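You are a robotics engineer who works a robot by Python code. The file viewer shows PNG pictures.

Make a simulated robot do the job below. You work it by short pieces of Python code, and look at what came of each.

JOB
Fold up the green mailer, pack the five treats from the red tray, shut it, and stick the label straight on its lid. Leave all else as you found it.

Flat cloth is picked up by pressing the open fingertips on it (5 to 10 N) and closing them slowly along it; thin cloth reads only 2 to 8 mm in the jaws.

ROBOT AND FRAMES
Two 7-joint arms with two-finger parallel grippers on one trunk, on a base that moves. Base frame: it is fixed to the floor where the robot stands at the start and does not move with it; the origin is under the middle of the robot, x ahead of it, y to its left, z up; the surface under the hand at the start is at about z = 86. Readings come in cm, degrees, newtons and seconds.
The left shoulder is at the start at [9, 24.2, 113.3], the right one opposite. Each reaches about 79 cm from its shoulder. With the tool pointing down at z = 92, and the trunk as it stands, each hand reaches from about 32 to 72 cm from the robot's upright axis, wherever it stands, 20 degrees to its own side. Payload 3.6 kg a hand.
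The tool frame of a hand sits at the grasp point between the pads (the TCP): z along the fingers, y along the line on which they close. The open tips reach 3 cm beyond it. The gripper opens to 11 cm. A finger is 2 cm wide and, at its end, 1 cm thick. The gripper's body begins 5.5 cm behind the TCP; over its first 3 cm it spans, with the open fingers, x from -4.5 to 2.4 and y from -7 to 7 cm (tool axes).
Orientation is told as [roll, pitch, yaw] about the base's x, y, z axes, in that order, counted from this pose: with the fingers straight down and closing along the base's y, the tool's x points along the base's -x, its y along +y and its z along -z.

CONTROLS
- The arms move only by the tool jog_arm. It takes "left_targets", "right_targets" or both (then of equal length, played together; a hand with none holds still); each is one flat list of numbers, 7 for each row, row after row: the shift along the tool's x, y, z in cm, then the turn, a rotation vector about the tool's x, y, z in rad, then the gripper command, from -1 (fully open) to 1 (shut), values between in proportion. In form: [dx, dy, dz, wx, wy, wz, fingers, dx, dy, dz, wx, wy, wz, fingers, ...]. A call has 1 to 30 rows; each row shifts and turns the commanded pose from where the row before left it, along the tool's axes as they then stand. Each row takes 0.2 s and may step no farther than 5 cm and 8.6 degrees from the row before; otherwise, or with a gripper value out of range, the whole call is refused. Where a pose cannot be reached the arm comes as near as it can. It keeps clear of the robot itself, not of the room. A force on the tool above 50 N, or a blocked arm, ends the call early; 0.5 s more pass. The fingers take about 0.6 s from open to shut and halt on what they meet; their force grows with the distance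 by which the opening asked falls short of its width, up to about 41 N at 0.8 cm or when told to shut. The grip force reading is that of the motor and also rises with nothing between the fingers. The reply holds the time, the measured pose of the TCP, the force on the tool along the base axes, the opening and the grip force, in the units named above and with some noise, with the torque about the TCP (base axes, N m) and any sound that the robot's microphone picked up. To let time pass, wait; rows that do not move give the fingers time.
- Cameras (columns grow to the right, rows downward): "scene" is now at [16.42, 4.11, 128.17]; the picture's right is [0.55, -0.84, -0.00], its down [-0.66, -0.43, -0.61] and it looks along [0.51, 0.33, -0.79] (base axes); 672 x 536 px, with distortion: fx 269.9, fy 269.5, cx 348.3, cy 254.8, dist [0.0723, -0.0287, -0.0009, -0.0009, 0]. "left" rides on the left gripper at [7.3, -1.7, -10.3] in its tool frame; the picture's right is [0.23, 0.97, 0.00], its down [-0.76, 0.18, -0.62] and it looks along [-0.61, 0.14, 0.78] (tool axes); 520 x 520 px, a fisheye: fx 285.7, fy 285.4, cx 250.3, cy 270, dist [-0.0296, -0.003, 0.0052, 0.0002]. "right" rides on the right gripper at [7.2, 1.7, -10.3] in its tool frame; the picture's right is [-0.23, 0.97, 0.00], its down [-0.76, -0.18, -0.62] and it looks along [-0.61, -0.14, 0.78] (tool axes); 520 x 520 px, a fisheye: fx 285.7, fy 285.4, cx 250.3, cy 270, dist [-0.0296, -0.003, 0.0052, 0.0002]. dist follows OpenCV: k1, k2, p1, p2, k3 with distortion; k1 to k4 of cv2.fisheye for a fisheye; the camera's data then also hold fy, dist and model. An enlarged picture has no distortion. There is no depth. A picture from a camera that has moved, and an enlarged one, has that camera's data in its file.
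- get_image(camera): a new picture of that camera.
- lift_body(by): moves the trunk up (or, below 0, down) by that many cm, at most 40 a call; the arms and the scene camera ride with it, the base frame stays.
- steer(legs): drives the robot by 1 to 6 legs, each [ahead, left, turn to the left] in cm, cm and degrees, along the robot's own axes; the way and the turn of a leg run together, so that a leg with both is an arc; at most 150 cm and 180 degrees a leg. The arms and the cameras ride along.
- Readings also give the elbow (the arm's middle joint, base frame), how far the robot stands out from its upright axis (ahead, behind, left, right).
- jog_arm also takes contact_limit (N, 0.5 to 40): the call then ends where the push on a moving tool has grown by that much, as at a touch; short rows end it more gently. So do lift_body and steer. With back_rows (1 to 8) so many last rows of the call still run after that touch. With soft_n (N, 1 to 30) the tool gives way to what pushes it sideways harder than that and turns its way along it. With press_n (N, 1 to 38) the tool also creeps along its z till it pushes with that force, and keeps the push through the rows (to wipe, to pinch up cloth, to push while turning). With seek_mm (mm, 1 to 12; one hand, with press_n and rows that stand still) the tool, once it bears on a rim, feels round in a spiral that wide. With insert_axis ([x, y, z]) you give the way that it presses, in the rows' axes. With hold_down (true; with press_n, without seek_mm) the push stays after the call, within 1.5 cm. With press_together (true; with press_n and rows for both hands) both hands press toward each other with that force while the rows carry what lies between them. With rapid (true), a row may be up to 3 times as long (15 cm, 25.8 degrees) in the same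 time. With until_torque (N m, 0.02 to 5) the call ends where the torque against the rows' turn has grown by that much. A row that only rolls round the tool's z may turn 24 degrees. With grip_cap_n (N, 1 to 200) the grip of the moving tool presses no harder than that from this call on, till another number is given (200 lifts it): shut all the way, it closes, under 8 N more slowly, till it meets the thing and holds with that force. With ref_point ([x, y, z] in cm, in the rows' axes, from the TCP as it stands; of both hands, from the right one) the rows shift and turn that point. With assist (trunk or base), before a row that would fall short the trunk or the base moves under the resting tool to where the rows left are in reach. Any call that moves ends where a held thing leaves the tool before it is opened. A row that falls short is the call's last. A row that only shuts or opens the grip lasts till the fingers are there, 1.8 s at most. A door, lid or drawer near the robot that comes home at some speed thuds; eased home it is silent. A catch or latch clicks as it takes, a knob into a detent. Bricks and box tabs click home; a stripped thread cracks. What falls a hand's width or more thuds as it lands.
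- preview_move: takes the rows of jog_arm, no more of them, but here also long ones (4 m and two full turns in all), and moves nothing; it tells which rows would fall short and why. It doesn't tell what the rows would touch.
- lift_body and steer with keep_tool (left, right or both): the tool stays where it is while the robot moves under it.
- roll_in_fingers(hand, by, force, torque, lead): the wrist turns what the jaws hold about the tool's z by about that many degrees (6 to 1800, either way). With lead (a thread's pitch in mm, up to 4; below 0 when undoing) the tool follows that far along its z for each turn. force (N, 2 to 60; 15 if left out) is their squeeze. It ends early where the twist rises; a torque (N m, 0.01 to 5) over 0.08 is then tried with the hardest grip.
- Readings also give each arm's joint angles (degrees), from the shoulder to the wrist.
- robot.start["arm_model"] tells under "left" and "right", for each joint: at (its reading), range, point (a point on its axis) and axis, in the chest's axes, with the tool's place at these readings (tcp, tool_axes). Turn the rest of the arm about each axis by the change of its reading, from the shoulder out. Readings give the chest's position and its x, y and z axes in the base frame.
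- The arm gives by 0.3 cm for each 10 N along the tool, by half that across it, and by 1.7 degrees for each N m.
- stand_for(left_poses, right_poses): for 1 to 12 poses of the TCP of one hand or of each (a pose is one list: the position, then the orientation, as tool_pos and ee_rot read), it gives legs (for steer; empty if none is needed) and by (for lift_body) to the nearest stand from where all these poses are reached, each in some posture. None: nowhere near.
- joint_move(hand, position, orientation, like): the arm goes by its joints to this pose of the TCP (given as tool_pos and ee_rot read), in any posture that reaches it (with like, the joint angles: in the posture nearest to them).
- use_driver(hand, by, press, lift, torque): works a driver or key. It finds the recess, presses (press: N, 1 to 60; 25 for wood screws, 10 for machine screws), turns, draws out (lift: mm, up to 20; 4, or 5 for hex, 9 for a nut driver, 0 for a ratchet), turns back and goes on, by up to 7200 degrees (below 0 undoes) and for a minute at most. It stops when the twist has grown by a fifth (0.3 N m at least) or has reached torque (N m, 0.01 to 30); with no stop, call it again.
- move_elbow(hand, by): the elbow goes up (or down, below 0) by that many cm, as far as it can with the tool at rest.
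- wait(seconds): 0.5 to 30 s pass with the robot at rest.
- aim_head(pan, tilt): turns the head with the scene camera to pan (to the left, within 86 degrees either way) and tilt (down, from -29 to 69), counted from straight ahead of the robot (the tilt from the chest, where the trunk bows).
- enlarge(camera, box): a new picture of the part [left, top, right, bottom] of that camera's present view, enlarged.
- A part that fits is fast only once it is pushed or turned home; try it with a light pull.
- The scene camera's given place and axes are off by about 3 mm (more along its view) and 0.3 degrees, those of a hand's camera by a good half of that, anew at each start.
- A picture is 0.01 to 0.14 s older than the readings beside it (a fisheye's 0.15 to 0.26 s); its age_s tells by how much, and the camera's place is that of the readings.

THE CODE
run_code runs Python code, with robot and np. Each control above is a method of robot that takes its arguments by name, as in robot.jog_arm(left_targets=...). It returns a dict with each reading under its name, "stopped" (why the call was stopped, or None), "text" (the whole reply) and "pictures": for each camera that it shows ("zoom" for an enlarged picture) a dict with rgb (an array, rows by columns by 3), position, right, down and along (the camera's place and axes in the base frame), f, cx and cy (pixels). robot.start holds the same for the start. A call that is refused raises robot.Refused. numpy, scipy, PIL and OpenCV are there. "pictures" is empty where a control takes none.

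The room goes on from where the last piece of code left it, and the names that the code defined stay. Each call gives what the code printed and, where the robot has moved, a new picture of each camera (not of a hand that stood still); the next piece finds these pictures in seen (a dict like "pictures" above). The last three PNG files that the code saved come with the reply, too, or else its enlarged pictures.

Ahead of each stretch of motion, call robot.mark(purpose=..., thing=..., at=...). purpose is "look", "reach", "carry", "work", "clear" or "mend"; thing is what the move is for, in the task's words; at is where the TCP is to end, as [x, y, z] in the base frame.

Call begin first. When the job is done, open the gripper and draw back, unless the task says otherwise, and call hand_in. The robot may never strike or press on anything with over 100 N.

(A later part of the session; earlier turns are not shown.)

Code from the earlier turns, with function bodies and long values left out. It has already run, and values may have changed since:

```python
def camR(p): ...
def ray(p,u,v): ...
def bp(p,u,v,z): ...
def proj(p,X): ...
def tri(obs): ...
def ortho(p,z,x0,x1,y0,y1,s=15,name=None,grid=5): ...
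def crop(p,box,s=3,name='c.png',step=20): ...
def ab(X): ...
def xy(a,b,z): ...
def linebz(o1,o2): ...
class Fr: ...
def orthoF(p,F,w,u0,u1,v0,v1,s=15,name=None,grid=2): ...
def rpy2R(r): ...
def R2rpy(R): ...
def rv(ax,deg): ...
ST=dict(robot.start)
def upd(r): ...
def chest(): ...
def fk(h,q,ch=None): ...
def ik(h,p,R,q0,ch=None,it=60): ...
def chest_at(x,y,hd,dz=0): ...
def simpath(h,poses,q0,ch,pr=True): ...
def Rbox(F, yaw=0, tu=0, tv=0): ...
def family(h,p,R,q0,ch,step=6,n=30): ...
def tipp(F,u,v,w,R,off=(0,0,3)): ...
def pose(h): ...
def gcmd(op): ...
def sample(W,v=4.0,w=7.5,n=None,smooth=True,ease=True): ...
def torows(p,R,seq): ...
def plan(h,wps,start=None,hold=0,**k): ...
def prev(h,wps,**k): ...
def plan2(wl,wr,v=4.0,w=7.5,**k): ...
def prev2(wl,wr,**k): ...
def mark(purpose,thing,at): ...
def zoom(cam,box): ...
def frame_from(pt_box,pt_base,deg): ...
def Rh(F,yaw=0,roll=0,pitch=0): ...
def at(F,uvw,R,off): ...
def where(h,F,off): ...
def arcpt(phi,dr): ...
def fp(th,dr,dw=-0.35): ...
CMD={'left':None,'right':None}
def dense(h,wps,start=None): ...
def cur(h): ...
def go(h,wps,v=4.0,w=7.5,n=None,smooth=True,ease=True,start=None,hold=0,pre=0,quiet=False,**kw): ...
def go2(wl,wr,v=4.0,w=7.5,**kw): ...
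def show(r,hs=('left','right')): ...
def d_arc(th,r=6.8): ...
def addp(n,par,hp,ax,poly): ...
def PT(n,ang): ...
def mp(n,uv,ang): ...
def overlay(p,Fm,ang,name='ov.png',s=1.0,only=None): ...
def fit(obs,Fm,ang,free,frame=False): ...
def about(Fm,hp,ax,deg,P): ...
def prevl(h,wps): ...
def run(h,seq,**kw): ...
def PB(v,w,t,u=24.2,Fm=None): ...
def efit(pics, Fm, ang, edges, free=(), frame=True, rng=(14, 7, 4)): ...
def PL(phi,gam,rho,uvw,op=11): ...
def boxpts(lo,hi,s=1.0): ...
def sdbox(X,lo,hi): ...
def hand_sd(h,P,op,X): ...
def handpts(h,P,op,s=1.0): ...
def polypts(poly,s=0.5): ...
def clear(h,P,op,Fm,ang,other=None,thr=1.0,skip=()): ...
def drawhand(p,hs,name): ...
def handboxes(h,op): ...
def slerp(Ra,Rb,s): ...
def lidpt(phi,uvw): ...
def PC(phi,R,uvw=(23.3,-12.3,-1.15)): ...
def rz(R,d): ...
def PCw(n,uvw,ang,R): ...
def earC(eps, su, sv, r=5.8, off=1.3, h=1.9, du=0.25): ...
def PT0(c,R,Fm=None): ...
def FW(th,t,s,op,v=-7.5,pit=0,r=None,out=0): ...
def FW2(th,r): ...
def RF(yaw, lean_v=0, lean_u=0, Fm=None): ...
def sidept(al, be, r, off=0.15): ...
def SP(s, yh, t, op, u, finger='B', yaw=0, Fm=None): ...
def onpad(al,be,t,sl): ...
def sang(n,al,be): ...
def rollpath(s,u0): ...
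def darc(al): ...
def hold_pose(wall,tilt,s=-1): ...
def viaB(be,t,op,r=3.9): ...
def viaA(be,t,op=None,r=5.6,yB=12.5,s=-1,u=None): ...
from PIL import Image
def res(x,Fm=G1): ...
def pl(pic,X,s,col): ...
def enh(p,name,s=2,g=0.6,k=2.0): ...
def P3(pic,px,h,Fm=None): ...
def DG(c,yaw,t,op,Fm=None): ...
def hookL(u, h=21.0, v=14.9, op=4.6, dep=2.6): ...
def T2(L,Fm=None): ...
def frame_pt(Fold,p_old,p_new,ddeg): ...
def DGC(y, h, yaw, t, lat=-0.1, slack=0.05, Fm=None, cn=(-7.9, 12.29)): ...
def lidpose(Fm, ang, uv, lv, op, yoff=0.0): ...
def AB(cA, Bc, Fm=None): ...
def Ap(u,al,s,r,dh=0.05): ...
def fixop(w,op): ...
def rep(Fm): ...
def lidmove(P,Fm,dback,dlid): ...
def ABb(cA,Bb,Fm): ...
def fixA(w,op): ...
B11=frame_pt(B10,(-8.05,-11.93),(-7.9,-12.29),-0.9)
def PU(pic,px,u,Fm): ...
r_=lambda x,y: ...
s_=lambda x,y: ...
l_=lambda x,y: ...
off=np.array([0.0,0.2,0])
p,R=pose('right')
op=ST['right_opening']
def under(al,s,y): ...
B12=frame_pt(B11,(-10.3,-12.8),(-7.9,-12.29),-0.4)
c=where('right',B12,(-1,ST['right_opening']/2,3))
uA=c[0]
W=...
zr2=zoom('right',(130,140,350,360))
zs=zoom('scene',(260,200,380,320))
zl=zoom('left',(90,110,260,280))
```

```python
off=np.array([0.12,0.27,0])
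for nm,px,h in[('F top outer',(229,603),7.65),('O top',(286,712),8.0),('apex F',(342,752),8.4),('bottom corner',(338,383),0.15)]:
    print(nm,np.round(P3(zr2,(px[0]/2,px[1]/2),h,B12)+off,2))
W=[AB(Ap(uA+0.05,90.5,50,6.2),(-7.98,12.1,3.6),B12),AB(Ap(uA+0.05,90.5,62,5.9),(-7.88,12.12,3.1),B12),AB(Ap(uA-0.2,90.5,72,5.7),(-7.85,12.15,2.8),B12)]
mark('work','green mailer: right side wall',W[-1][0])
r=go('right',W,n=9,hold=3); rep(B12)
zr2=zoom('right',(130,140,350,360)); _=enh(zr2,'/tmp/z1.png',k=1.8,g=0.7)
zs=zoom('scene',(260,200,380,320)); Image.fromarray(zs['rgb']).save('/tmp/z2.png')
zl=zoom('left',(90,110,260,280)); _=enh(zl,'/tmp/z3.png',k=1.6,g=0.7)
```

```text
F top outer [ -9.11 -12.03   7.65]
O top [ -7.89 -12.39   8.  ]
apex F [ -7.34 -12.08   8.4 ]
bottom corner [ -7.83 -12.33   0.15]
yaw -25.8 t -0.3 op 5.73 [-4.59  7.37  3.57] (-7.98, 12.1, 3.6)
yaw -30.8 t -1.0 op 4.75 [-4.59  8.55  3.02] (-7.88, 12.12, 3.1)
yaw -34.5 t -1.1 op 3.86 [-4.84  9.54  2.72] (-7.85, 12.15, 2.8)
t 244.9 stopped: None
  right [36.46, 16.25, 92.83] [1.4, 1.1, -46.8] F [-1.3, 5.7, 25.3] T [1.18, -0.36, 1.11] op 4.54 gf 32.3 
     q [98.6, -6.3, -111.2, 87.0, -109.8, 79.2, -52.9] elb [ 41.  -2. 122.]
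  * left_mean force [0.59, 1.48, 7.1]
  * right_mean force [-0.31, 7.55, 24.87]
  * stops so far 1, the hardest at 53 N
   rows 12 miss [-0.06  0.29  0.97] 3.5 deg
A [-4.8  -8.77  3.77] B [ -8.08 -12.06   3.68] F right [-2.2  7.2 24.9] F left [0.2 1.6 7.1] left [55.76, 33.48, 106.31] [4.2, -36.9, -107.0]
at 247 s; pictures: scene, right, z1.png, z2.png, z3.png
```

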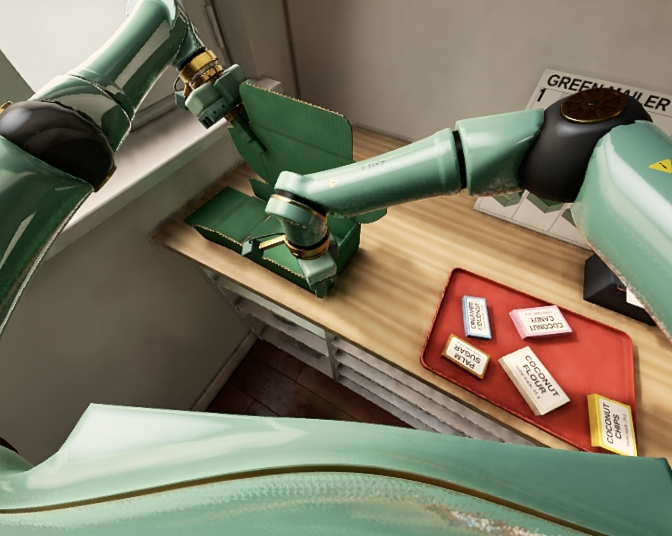

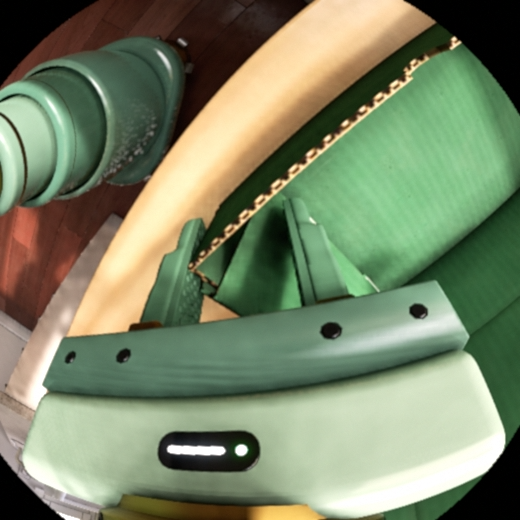

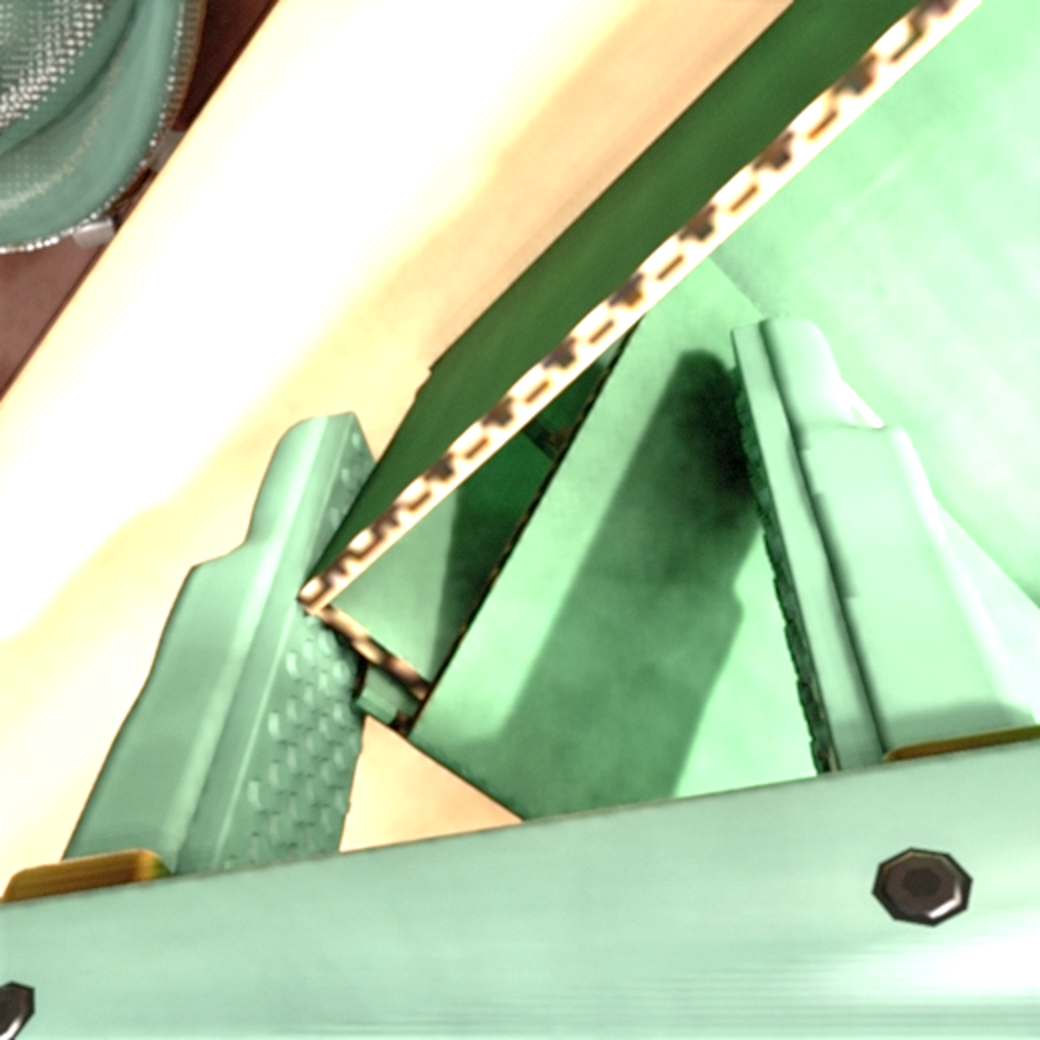

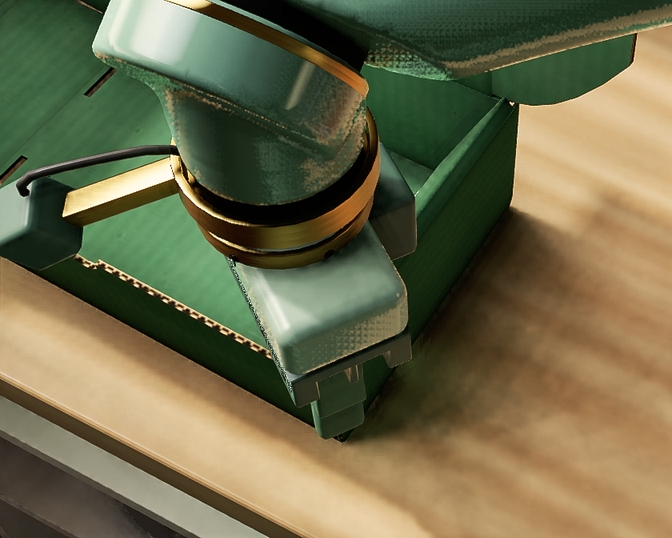

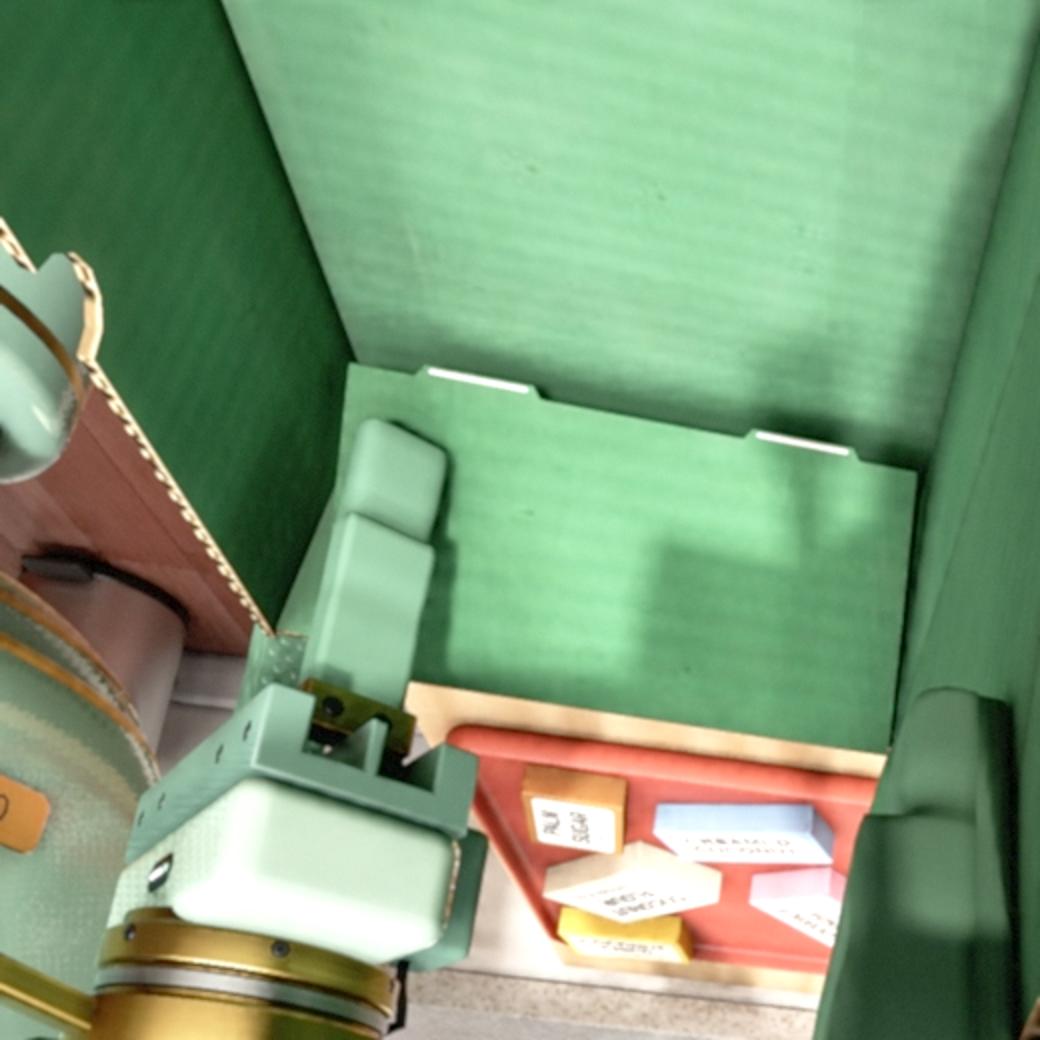

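```python
CMD['right']=None
W=[AB((-4.7,8.3,4.15),(-8.15,12.25,4.0),B12),AB((-4.75,7.3,4.15),(-8.5,12.25,4.1),B12)]
mark('mend','green mailer: right side wall, front wall upright',W[-1][0])
r=go('right',W,n=6,hold=3); rep(B12)
zr2=zoom('right',(130,140,350,360)); _=enh(zr2,'/tmp/z1.png',k=1.8,g=0.7)
zs=zoom('scene',(260,200,380,320)); Image.fromarray(zs['rgb']).save('/tmp/z2.png')
z4=zoom('scene',(325,200,375,240)); _=enh(z4,'/tmp/z3.png',k=1.8,g=0.7)
```

```text
yaw -30.1 t 1.7 op 5.15 [-4.7   8.3   4.15] (-8.15, 12.25, 4.0)
yaw -27.9 t 0.5 op 6.13 [-4.75  7.3   4.15] (-8.5, 12.25, 4.1)
t 248.7 stopped: None
  right [36.47, 16.5, 92.19] [-1.8, -1.1, -44.5] F [0.1, 0.3, -0.2] T [0.02, -0.02, 0.06] op 6.15 gf 0.1 
     q [98.5, -9.7, -112.7, 82.4, -107.6, 82.2, -58.4] elb [ 40.  -1. 122.]
  * left_mean force [-0.37, -0.51, 7.17]
  * right_mean force [0.42, 0.56, 0.57]
  * stops so far 1, the hardest at 53 N
   rows 9 miss [ 0.06 -0.46 -1.03] 3.3 deg
A [-4.49 -7.95  3.01] B [ -8.44 -12.77   3.19] F right [0.3 0.6 0.6] F left [-0.2 -0.6  7.2] left [56.0, 33.34, 106.36] [4.0, -36.9, -106.3]
at 249 s; pictures: scene, right, z1.png, z2.png, z3.png
```

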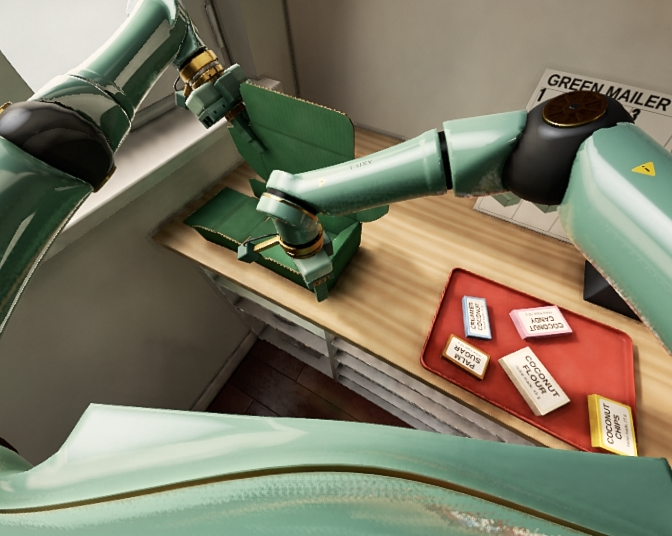

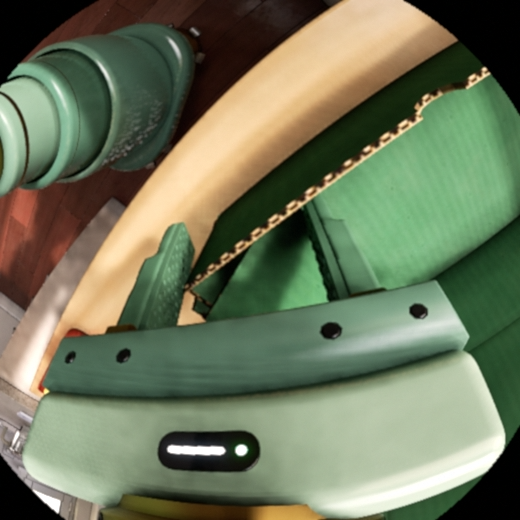

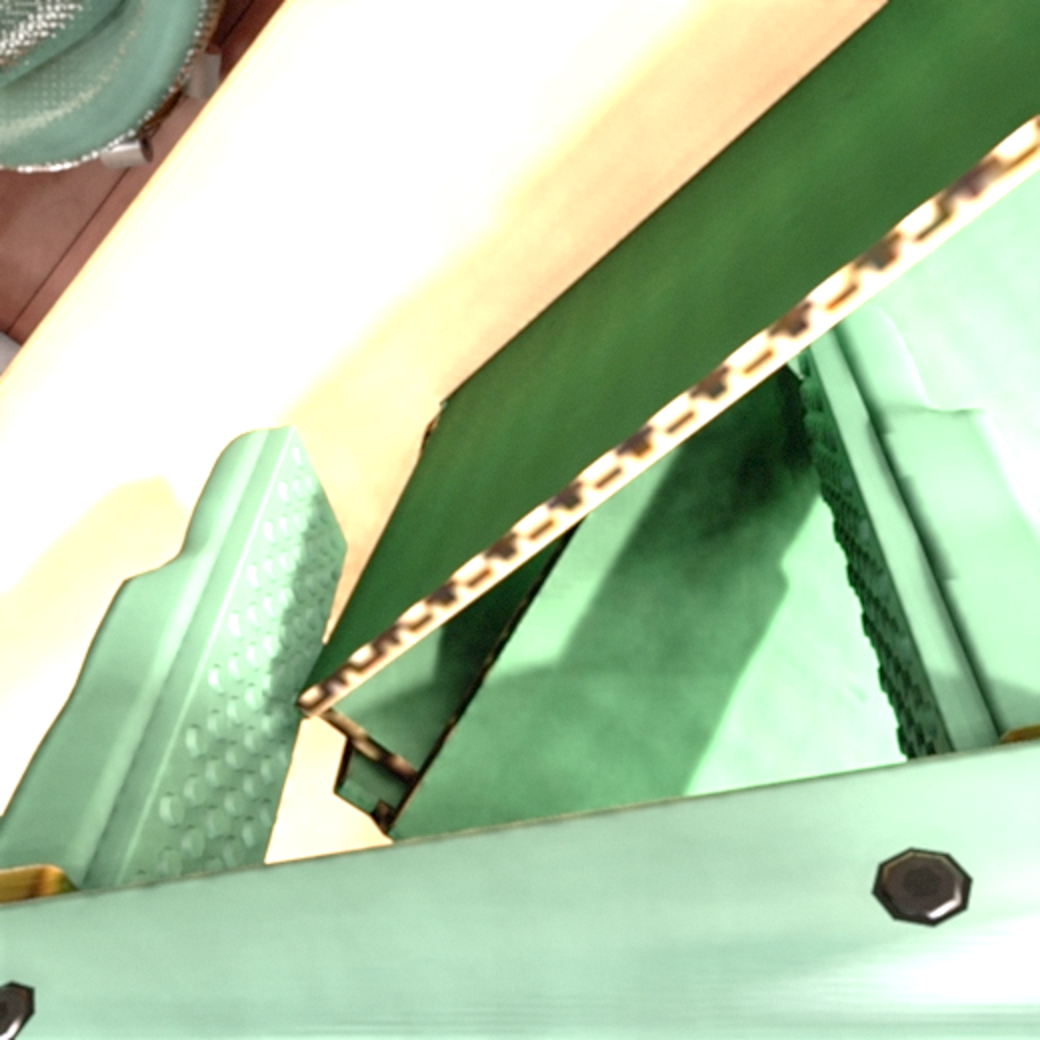

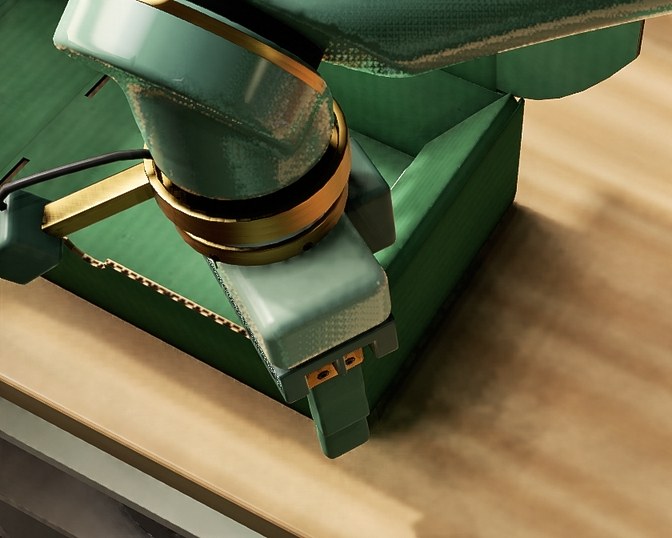

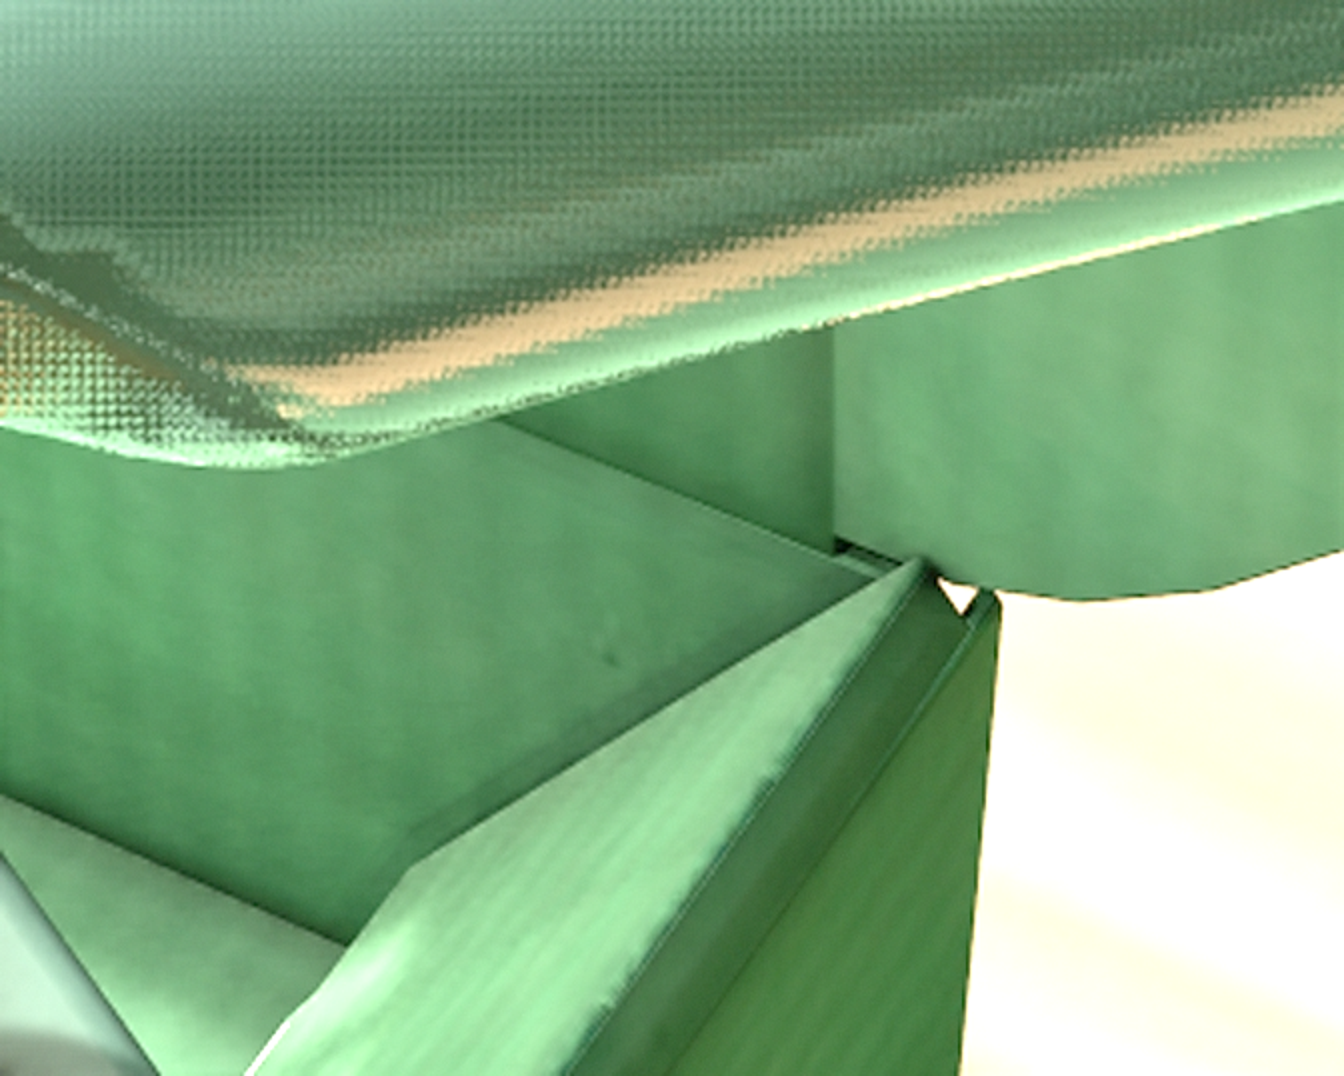

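```python
CMD['right']=None
p,R=pose('right'); op=ST['right_opening']
for nm,q,px in[('B front tip',(1,-op/2,3),(293,427)),('B back tip',(-1,-op/2,3),(348,546))]:
    X=B12.inv(p+R@np.array(q)); print(nm,np.round(X,2),'offset',np.round(X-P3(zr2,(px[0]/2,px[1]/2),X[2],B12),2))
off=np.array([0.12,0.22,0])
for nm,px,h in[('F top outer',(297,701),7.65),('O top',(334,792),8.0),('apex F',(391,838),8.4),('bottom corner',(440,406),0.15),('front top far',(1040,112),7.65)]:
    print(nm,np.round(P3(zr2,(px[0]/2,px[1]/2),h,B12)+off,2))
print('scene BR bottom',np.round(P3(zs,(515,202),0.1,B12),2),'outer top B',np.round(P3(zs,(524,100),8.0,B12),2))
print('pad at h 7.65',[np.round(B12.inv(p+R@np.array([x,-op/2,3-4.45])),2) for x in(1,0,-1)])
```

```text
B front tip [ -9.31 -12.26   3.17] offset [0.29 0.37 0.  ]
B back tip [ -7.58 -13.27   3.21] offset [0.35 0.28 0.  ]
F top outer [ -8.47 -12.13   7.65]
O top [ -7.55 -12.56   8.  ]
apex F [ -6.94 -12.27   8.4 ]
bottom corner [ -7.49 -12.31   0.15]
front top far [-8.54 -3.81  7.65]
scene BR bottom [  8.67 -12.34   0.1 ] outer top B [  8.75 -12.45   8.  ]
pad at h 7.65 [array([ -9.31, -12.1 ,   7.62]), array([ -8.45, -12.6 ,   7.64]), array([ -7.58, -13.1 ,   7.65])]
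at 249 s; pictures: none, as the robot has not moved
```

```python
o=B12(np.array([0.5,0.02,0])); B13=Fr(o[0],o[1],B12.deg)
W=[AB(Ap(-4.9,89.5,50,6.4),(-8.54,12.17,3.35),B13),AB(Ap(-4.2,90.5,51,6.3),(-7.85,12.1,3.4),B13)]
mark('work','green mailer: right side wall, front wall upright',W[-1][0])
r=go('right',W,n=7,hold=3); rep(B13)
zr2=zoom('right',(130,140,350,360)); _=enh(zr2,'/tmp/z1.png',k=1.8,g=0.7)
z4=zoom('scene',(325,200,375,240)); _=enh(z4,'/tmp/z3.png',k=1.8,g=0.7)
zl=zoom('left',(90,110,260,280)); _=enh(zl,'/tmp/z2.png',k=1.6,g=0.7)
```

```text
yaw -27.7 t 0.7 op 5.93 [-4.9   7.38  3.42] (-8.54, 12.17, 3.35)
yaw -28.1 t 0.1 op 5.88 [-4.2   7.39  3.41] (-7.85, 12.1, 3.4)
t 250.8 stopped: None
  right [37.33, 16.8, 92.55] [-0.2, 0.2, -42.8] F [-4.3, -1.9, 1.3] T [0.06, -0.01, -0.02] op 5.94 gf 3.1 
     q [98.5, -8.5, -112.2, 82.4, -107.6, 80.5, -60.5] elb [ 40.  -1. 122.]
  * left_mean force [1.6, 1.78, 6.65]
  * right_mean force [-4.31, -2.43, 1.16]
  * stops so far 1, the hardest at 53 N
   rows 10 miss [-0.17  0.05  0.04] 0.5 deg
A [-4.37 -7.38  3.44] B [ -8.07 -12.13   3.46] F right [-3.6 -3.4  1.2] F left [1.1 2.1 6.6] left [55.95, 33.47, 106.34] [4.4, -36.8, -106.5]
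at 251 s; pictures: scene, right, z1.png, z3.png, z2.png
```

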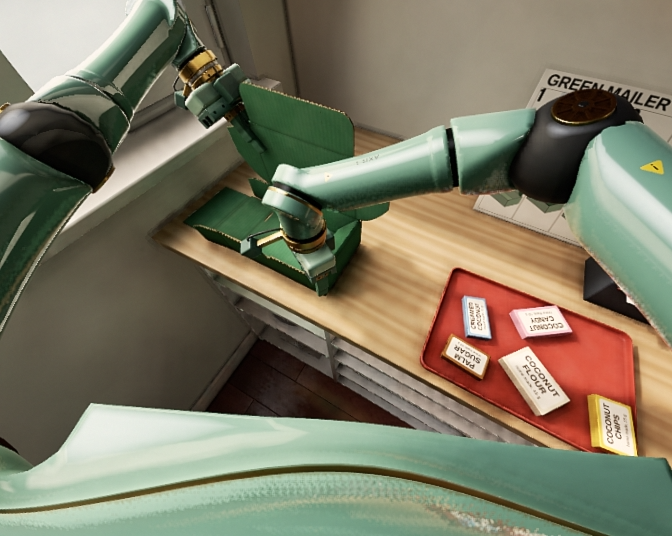

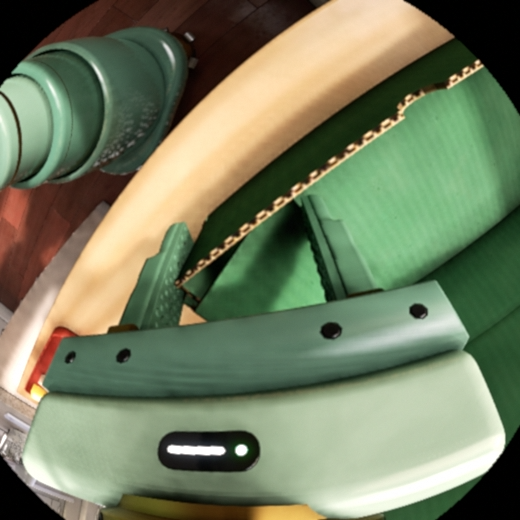

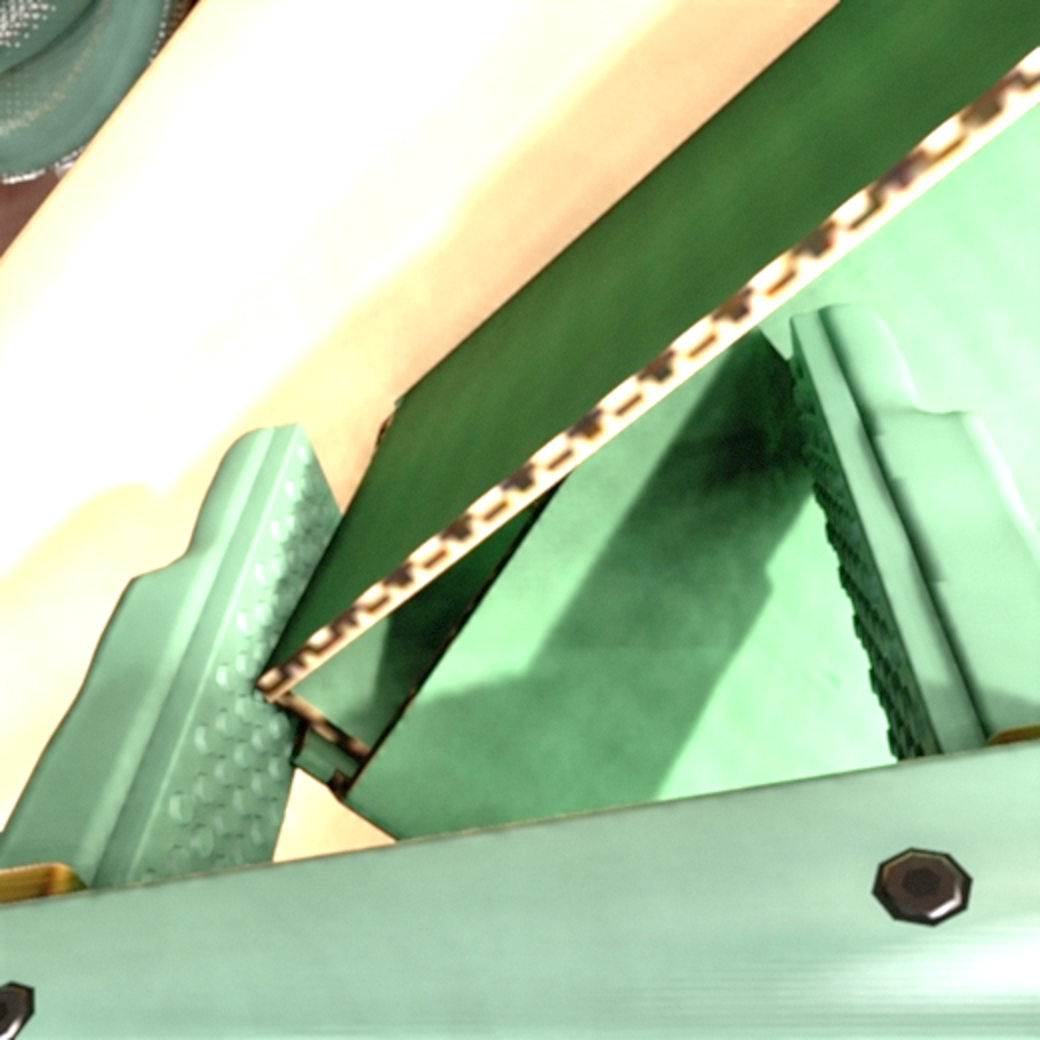

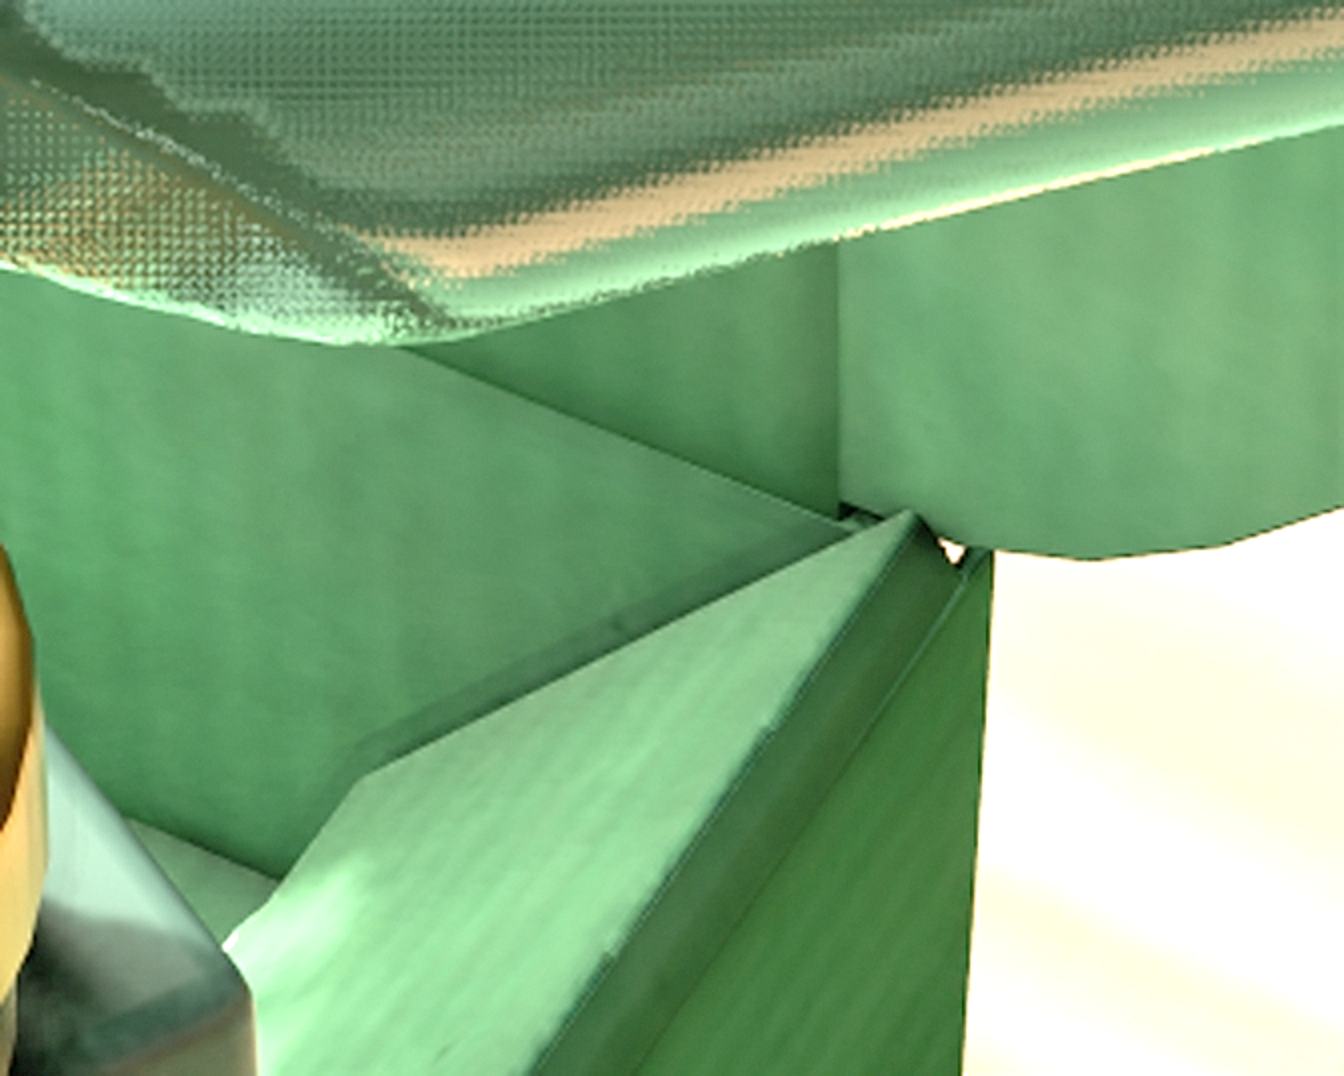

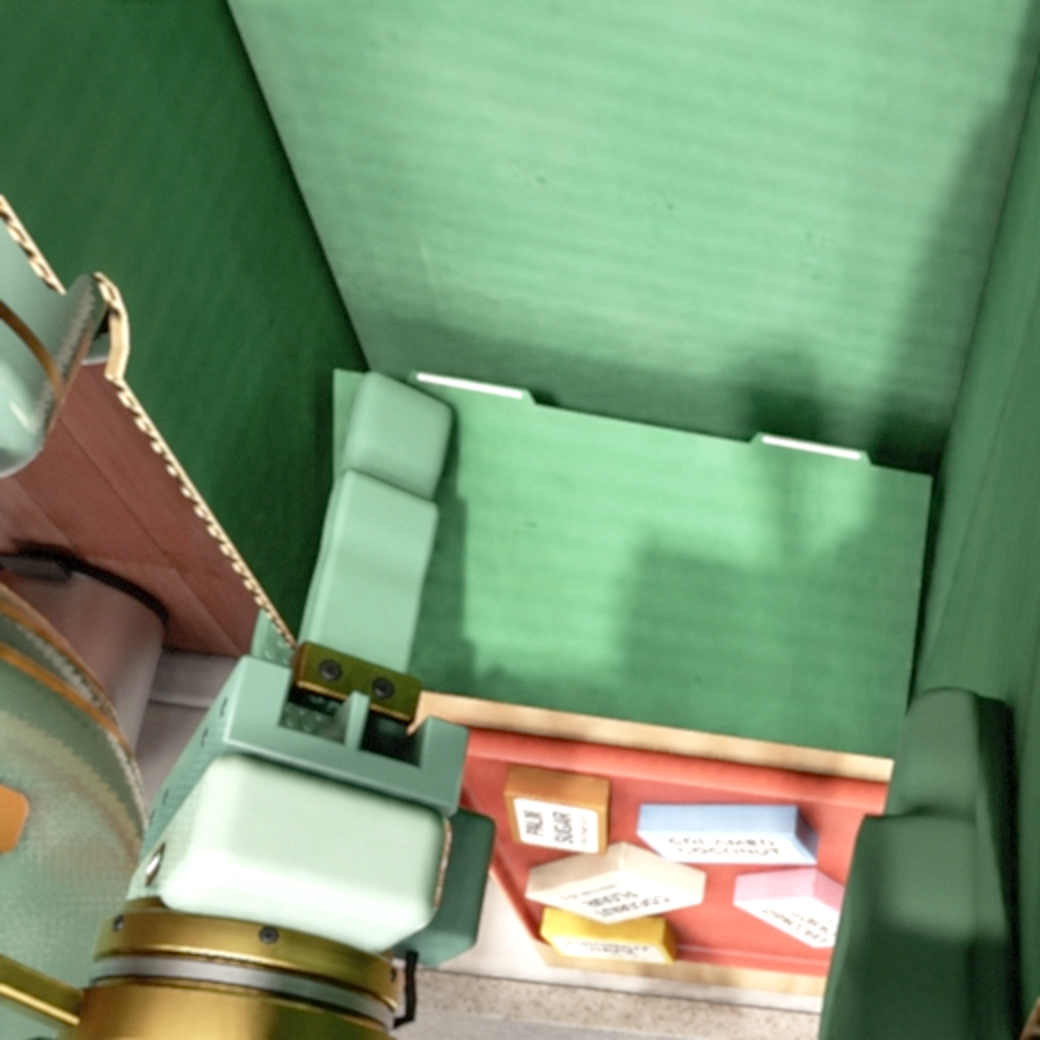

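```python
off=np.array([0.2,0.25,0])
for nm,px,h in[('F top outer',(254,684),7.65),('O top',(293,760),8.0),('apex F',(345,802),8.4),('bottom corner',(396,402),0.15),('O bottom',(377,438),0.9),('front top far',(1040,48),7.65),('ear in',(287,692),7.65)]:
    print(nm,np.round(P3(zr2,(px[0]/2,px[1]/2),h,B13)+off,2))
p,R=pose('right'); op=ST['right_opening']
print('pad at h 7.65',[np.round(B13.inv(p+R@np.array([x,-op/2,3-4.2])),2) for x in(1,0,-1)])
zq=zoom('right',(170,265,230,325)); _=enh(zq,'/tmp/z1.png',k=2.2,g=0.7)
```

```text
F top outer [ -8.27 -12.06   7.65]
O top [ -7.47 -12.29   8.  ]
apex F [ -6.93 -11.99   8.4 ]
bottom corner [ -7.45 -12.16   0.15]
O bottom [ -7.43 -12.47   0.9 ]
front top far [-8.41 -3.1   7.65]
ear in [ -7.97 -11.89   7.65]
pad at h 7.65 [array([ -8.93, -11.65,   7.66]), array([ -8.05, -12.12,   7.66]), array([ -7.17, -12.6 ,   7.66])]
at 251 s; pictures: z1.png
```

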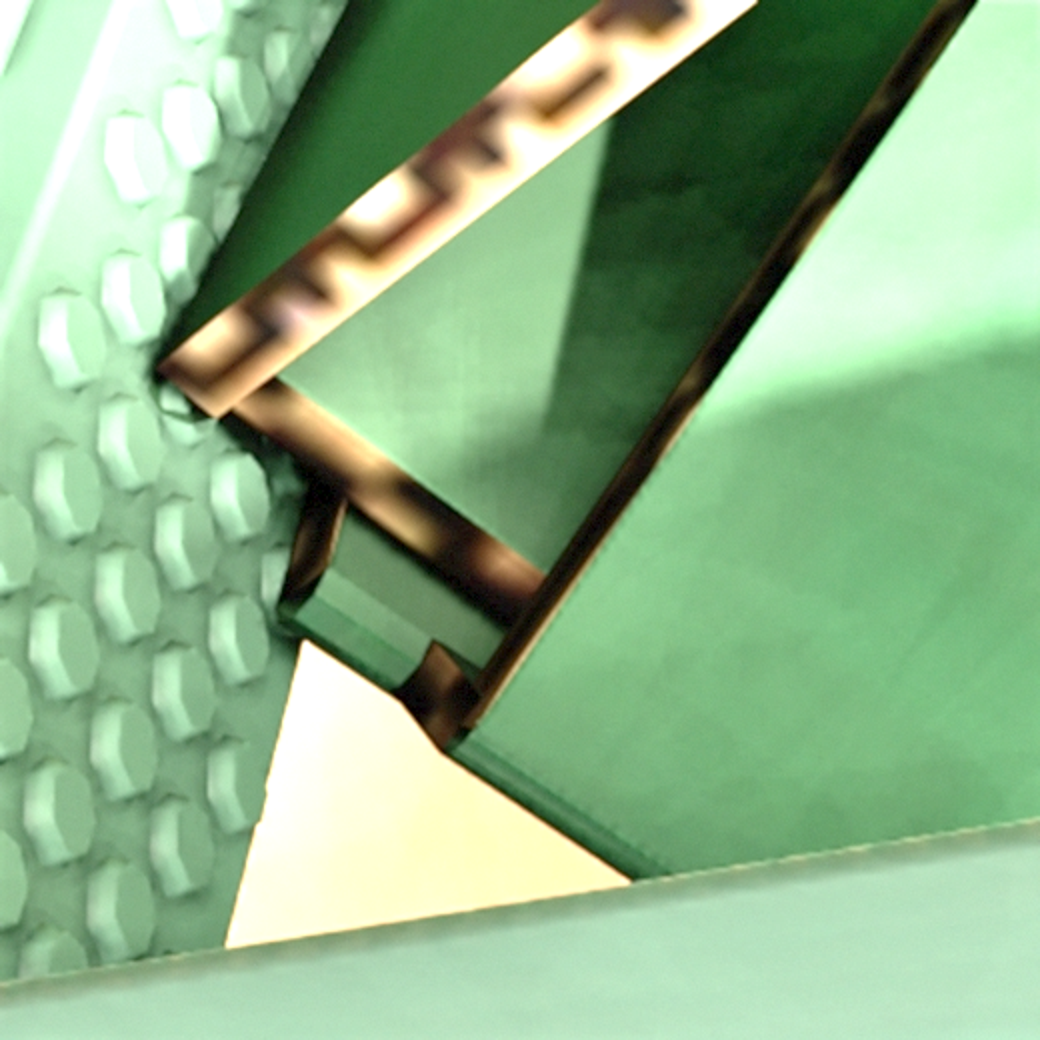

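```python
W=[AB(Ap(-2.45,90.5,50,6.2),(-7.1,12.1,3.5),B13)]
mark('work','green mailer: right side wall, front wall upright',W[-1][0])
r=go('right',W,n=6,hold=3); rep(B13)
zr2=zoom('right',(130,140,350,360)); _=enh(zr2,'/tmp/z1.png',k=1.8,g=0.7)
z4=zoom('scene',(325,200,375,240)); _=enh(z4,'/tmp/z3.png',k=1.8,g=0.7)
zl=zoom('left',(90,110,260,280)); _=enh(zl,'/tmp/z2.png',k=1.6,g=0.7)
```

```text
yaw -35.8 t 0.6 op 6.56 [-2.45  7.37  3.57] (-7.1, 12.1, 3.5)
t 252.7 stopped: None
  right [38.56, 16.45, 92.56] [0.1, 0.1, -50.4] F [-7.9, -3.3, 2.0] T [0.07, -0.02, -0.04] op 6.66 gf 4.3 
     q [98.2, -7.5, -111.9, 81.4, -108.0, 80.8, -54.7] elb [ 41.  -2. 122.]
  * left_mean force [5.72, 4.22, 5.62]
  * right_mean force [-7.62, -3.87, 1.51]
  * stops so far 1, the hardest at 53 N
   rows 9 miss [-0.18 -0.03 -0.07] 0.5 deg
A [-2.6  -7.43  3.46] B [ -7.32 -12.23   3.45] F right [-6.4 -5.6  1.5] F left [4.5 5.5 5.6] left [56.06, 33.71, 106.39] [5.1, -36.6, -106.6]
at 253 s; pictures: scene, right, z1.png, z3.png, z2.png
```

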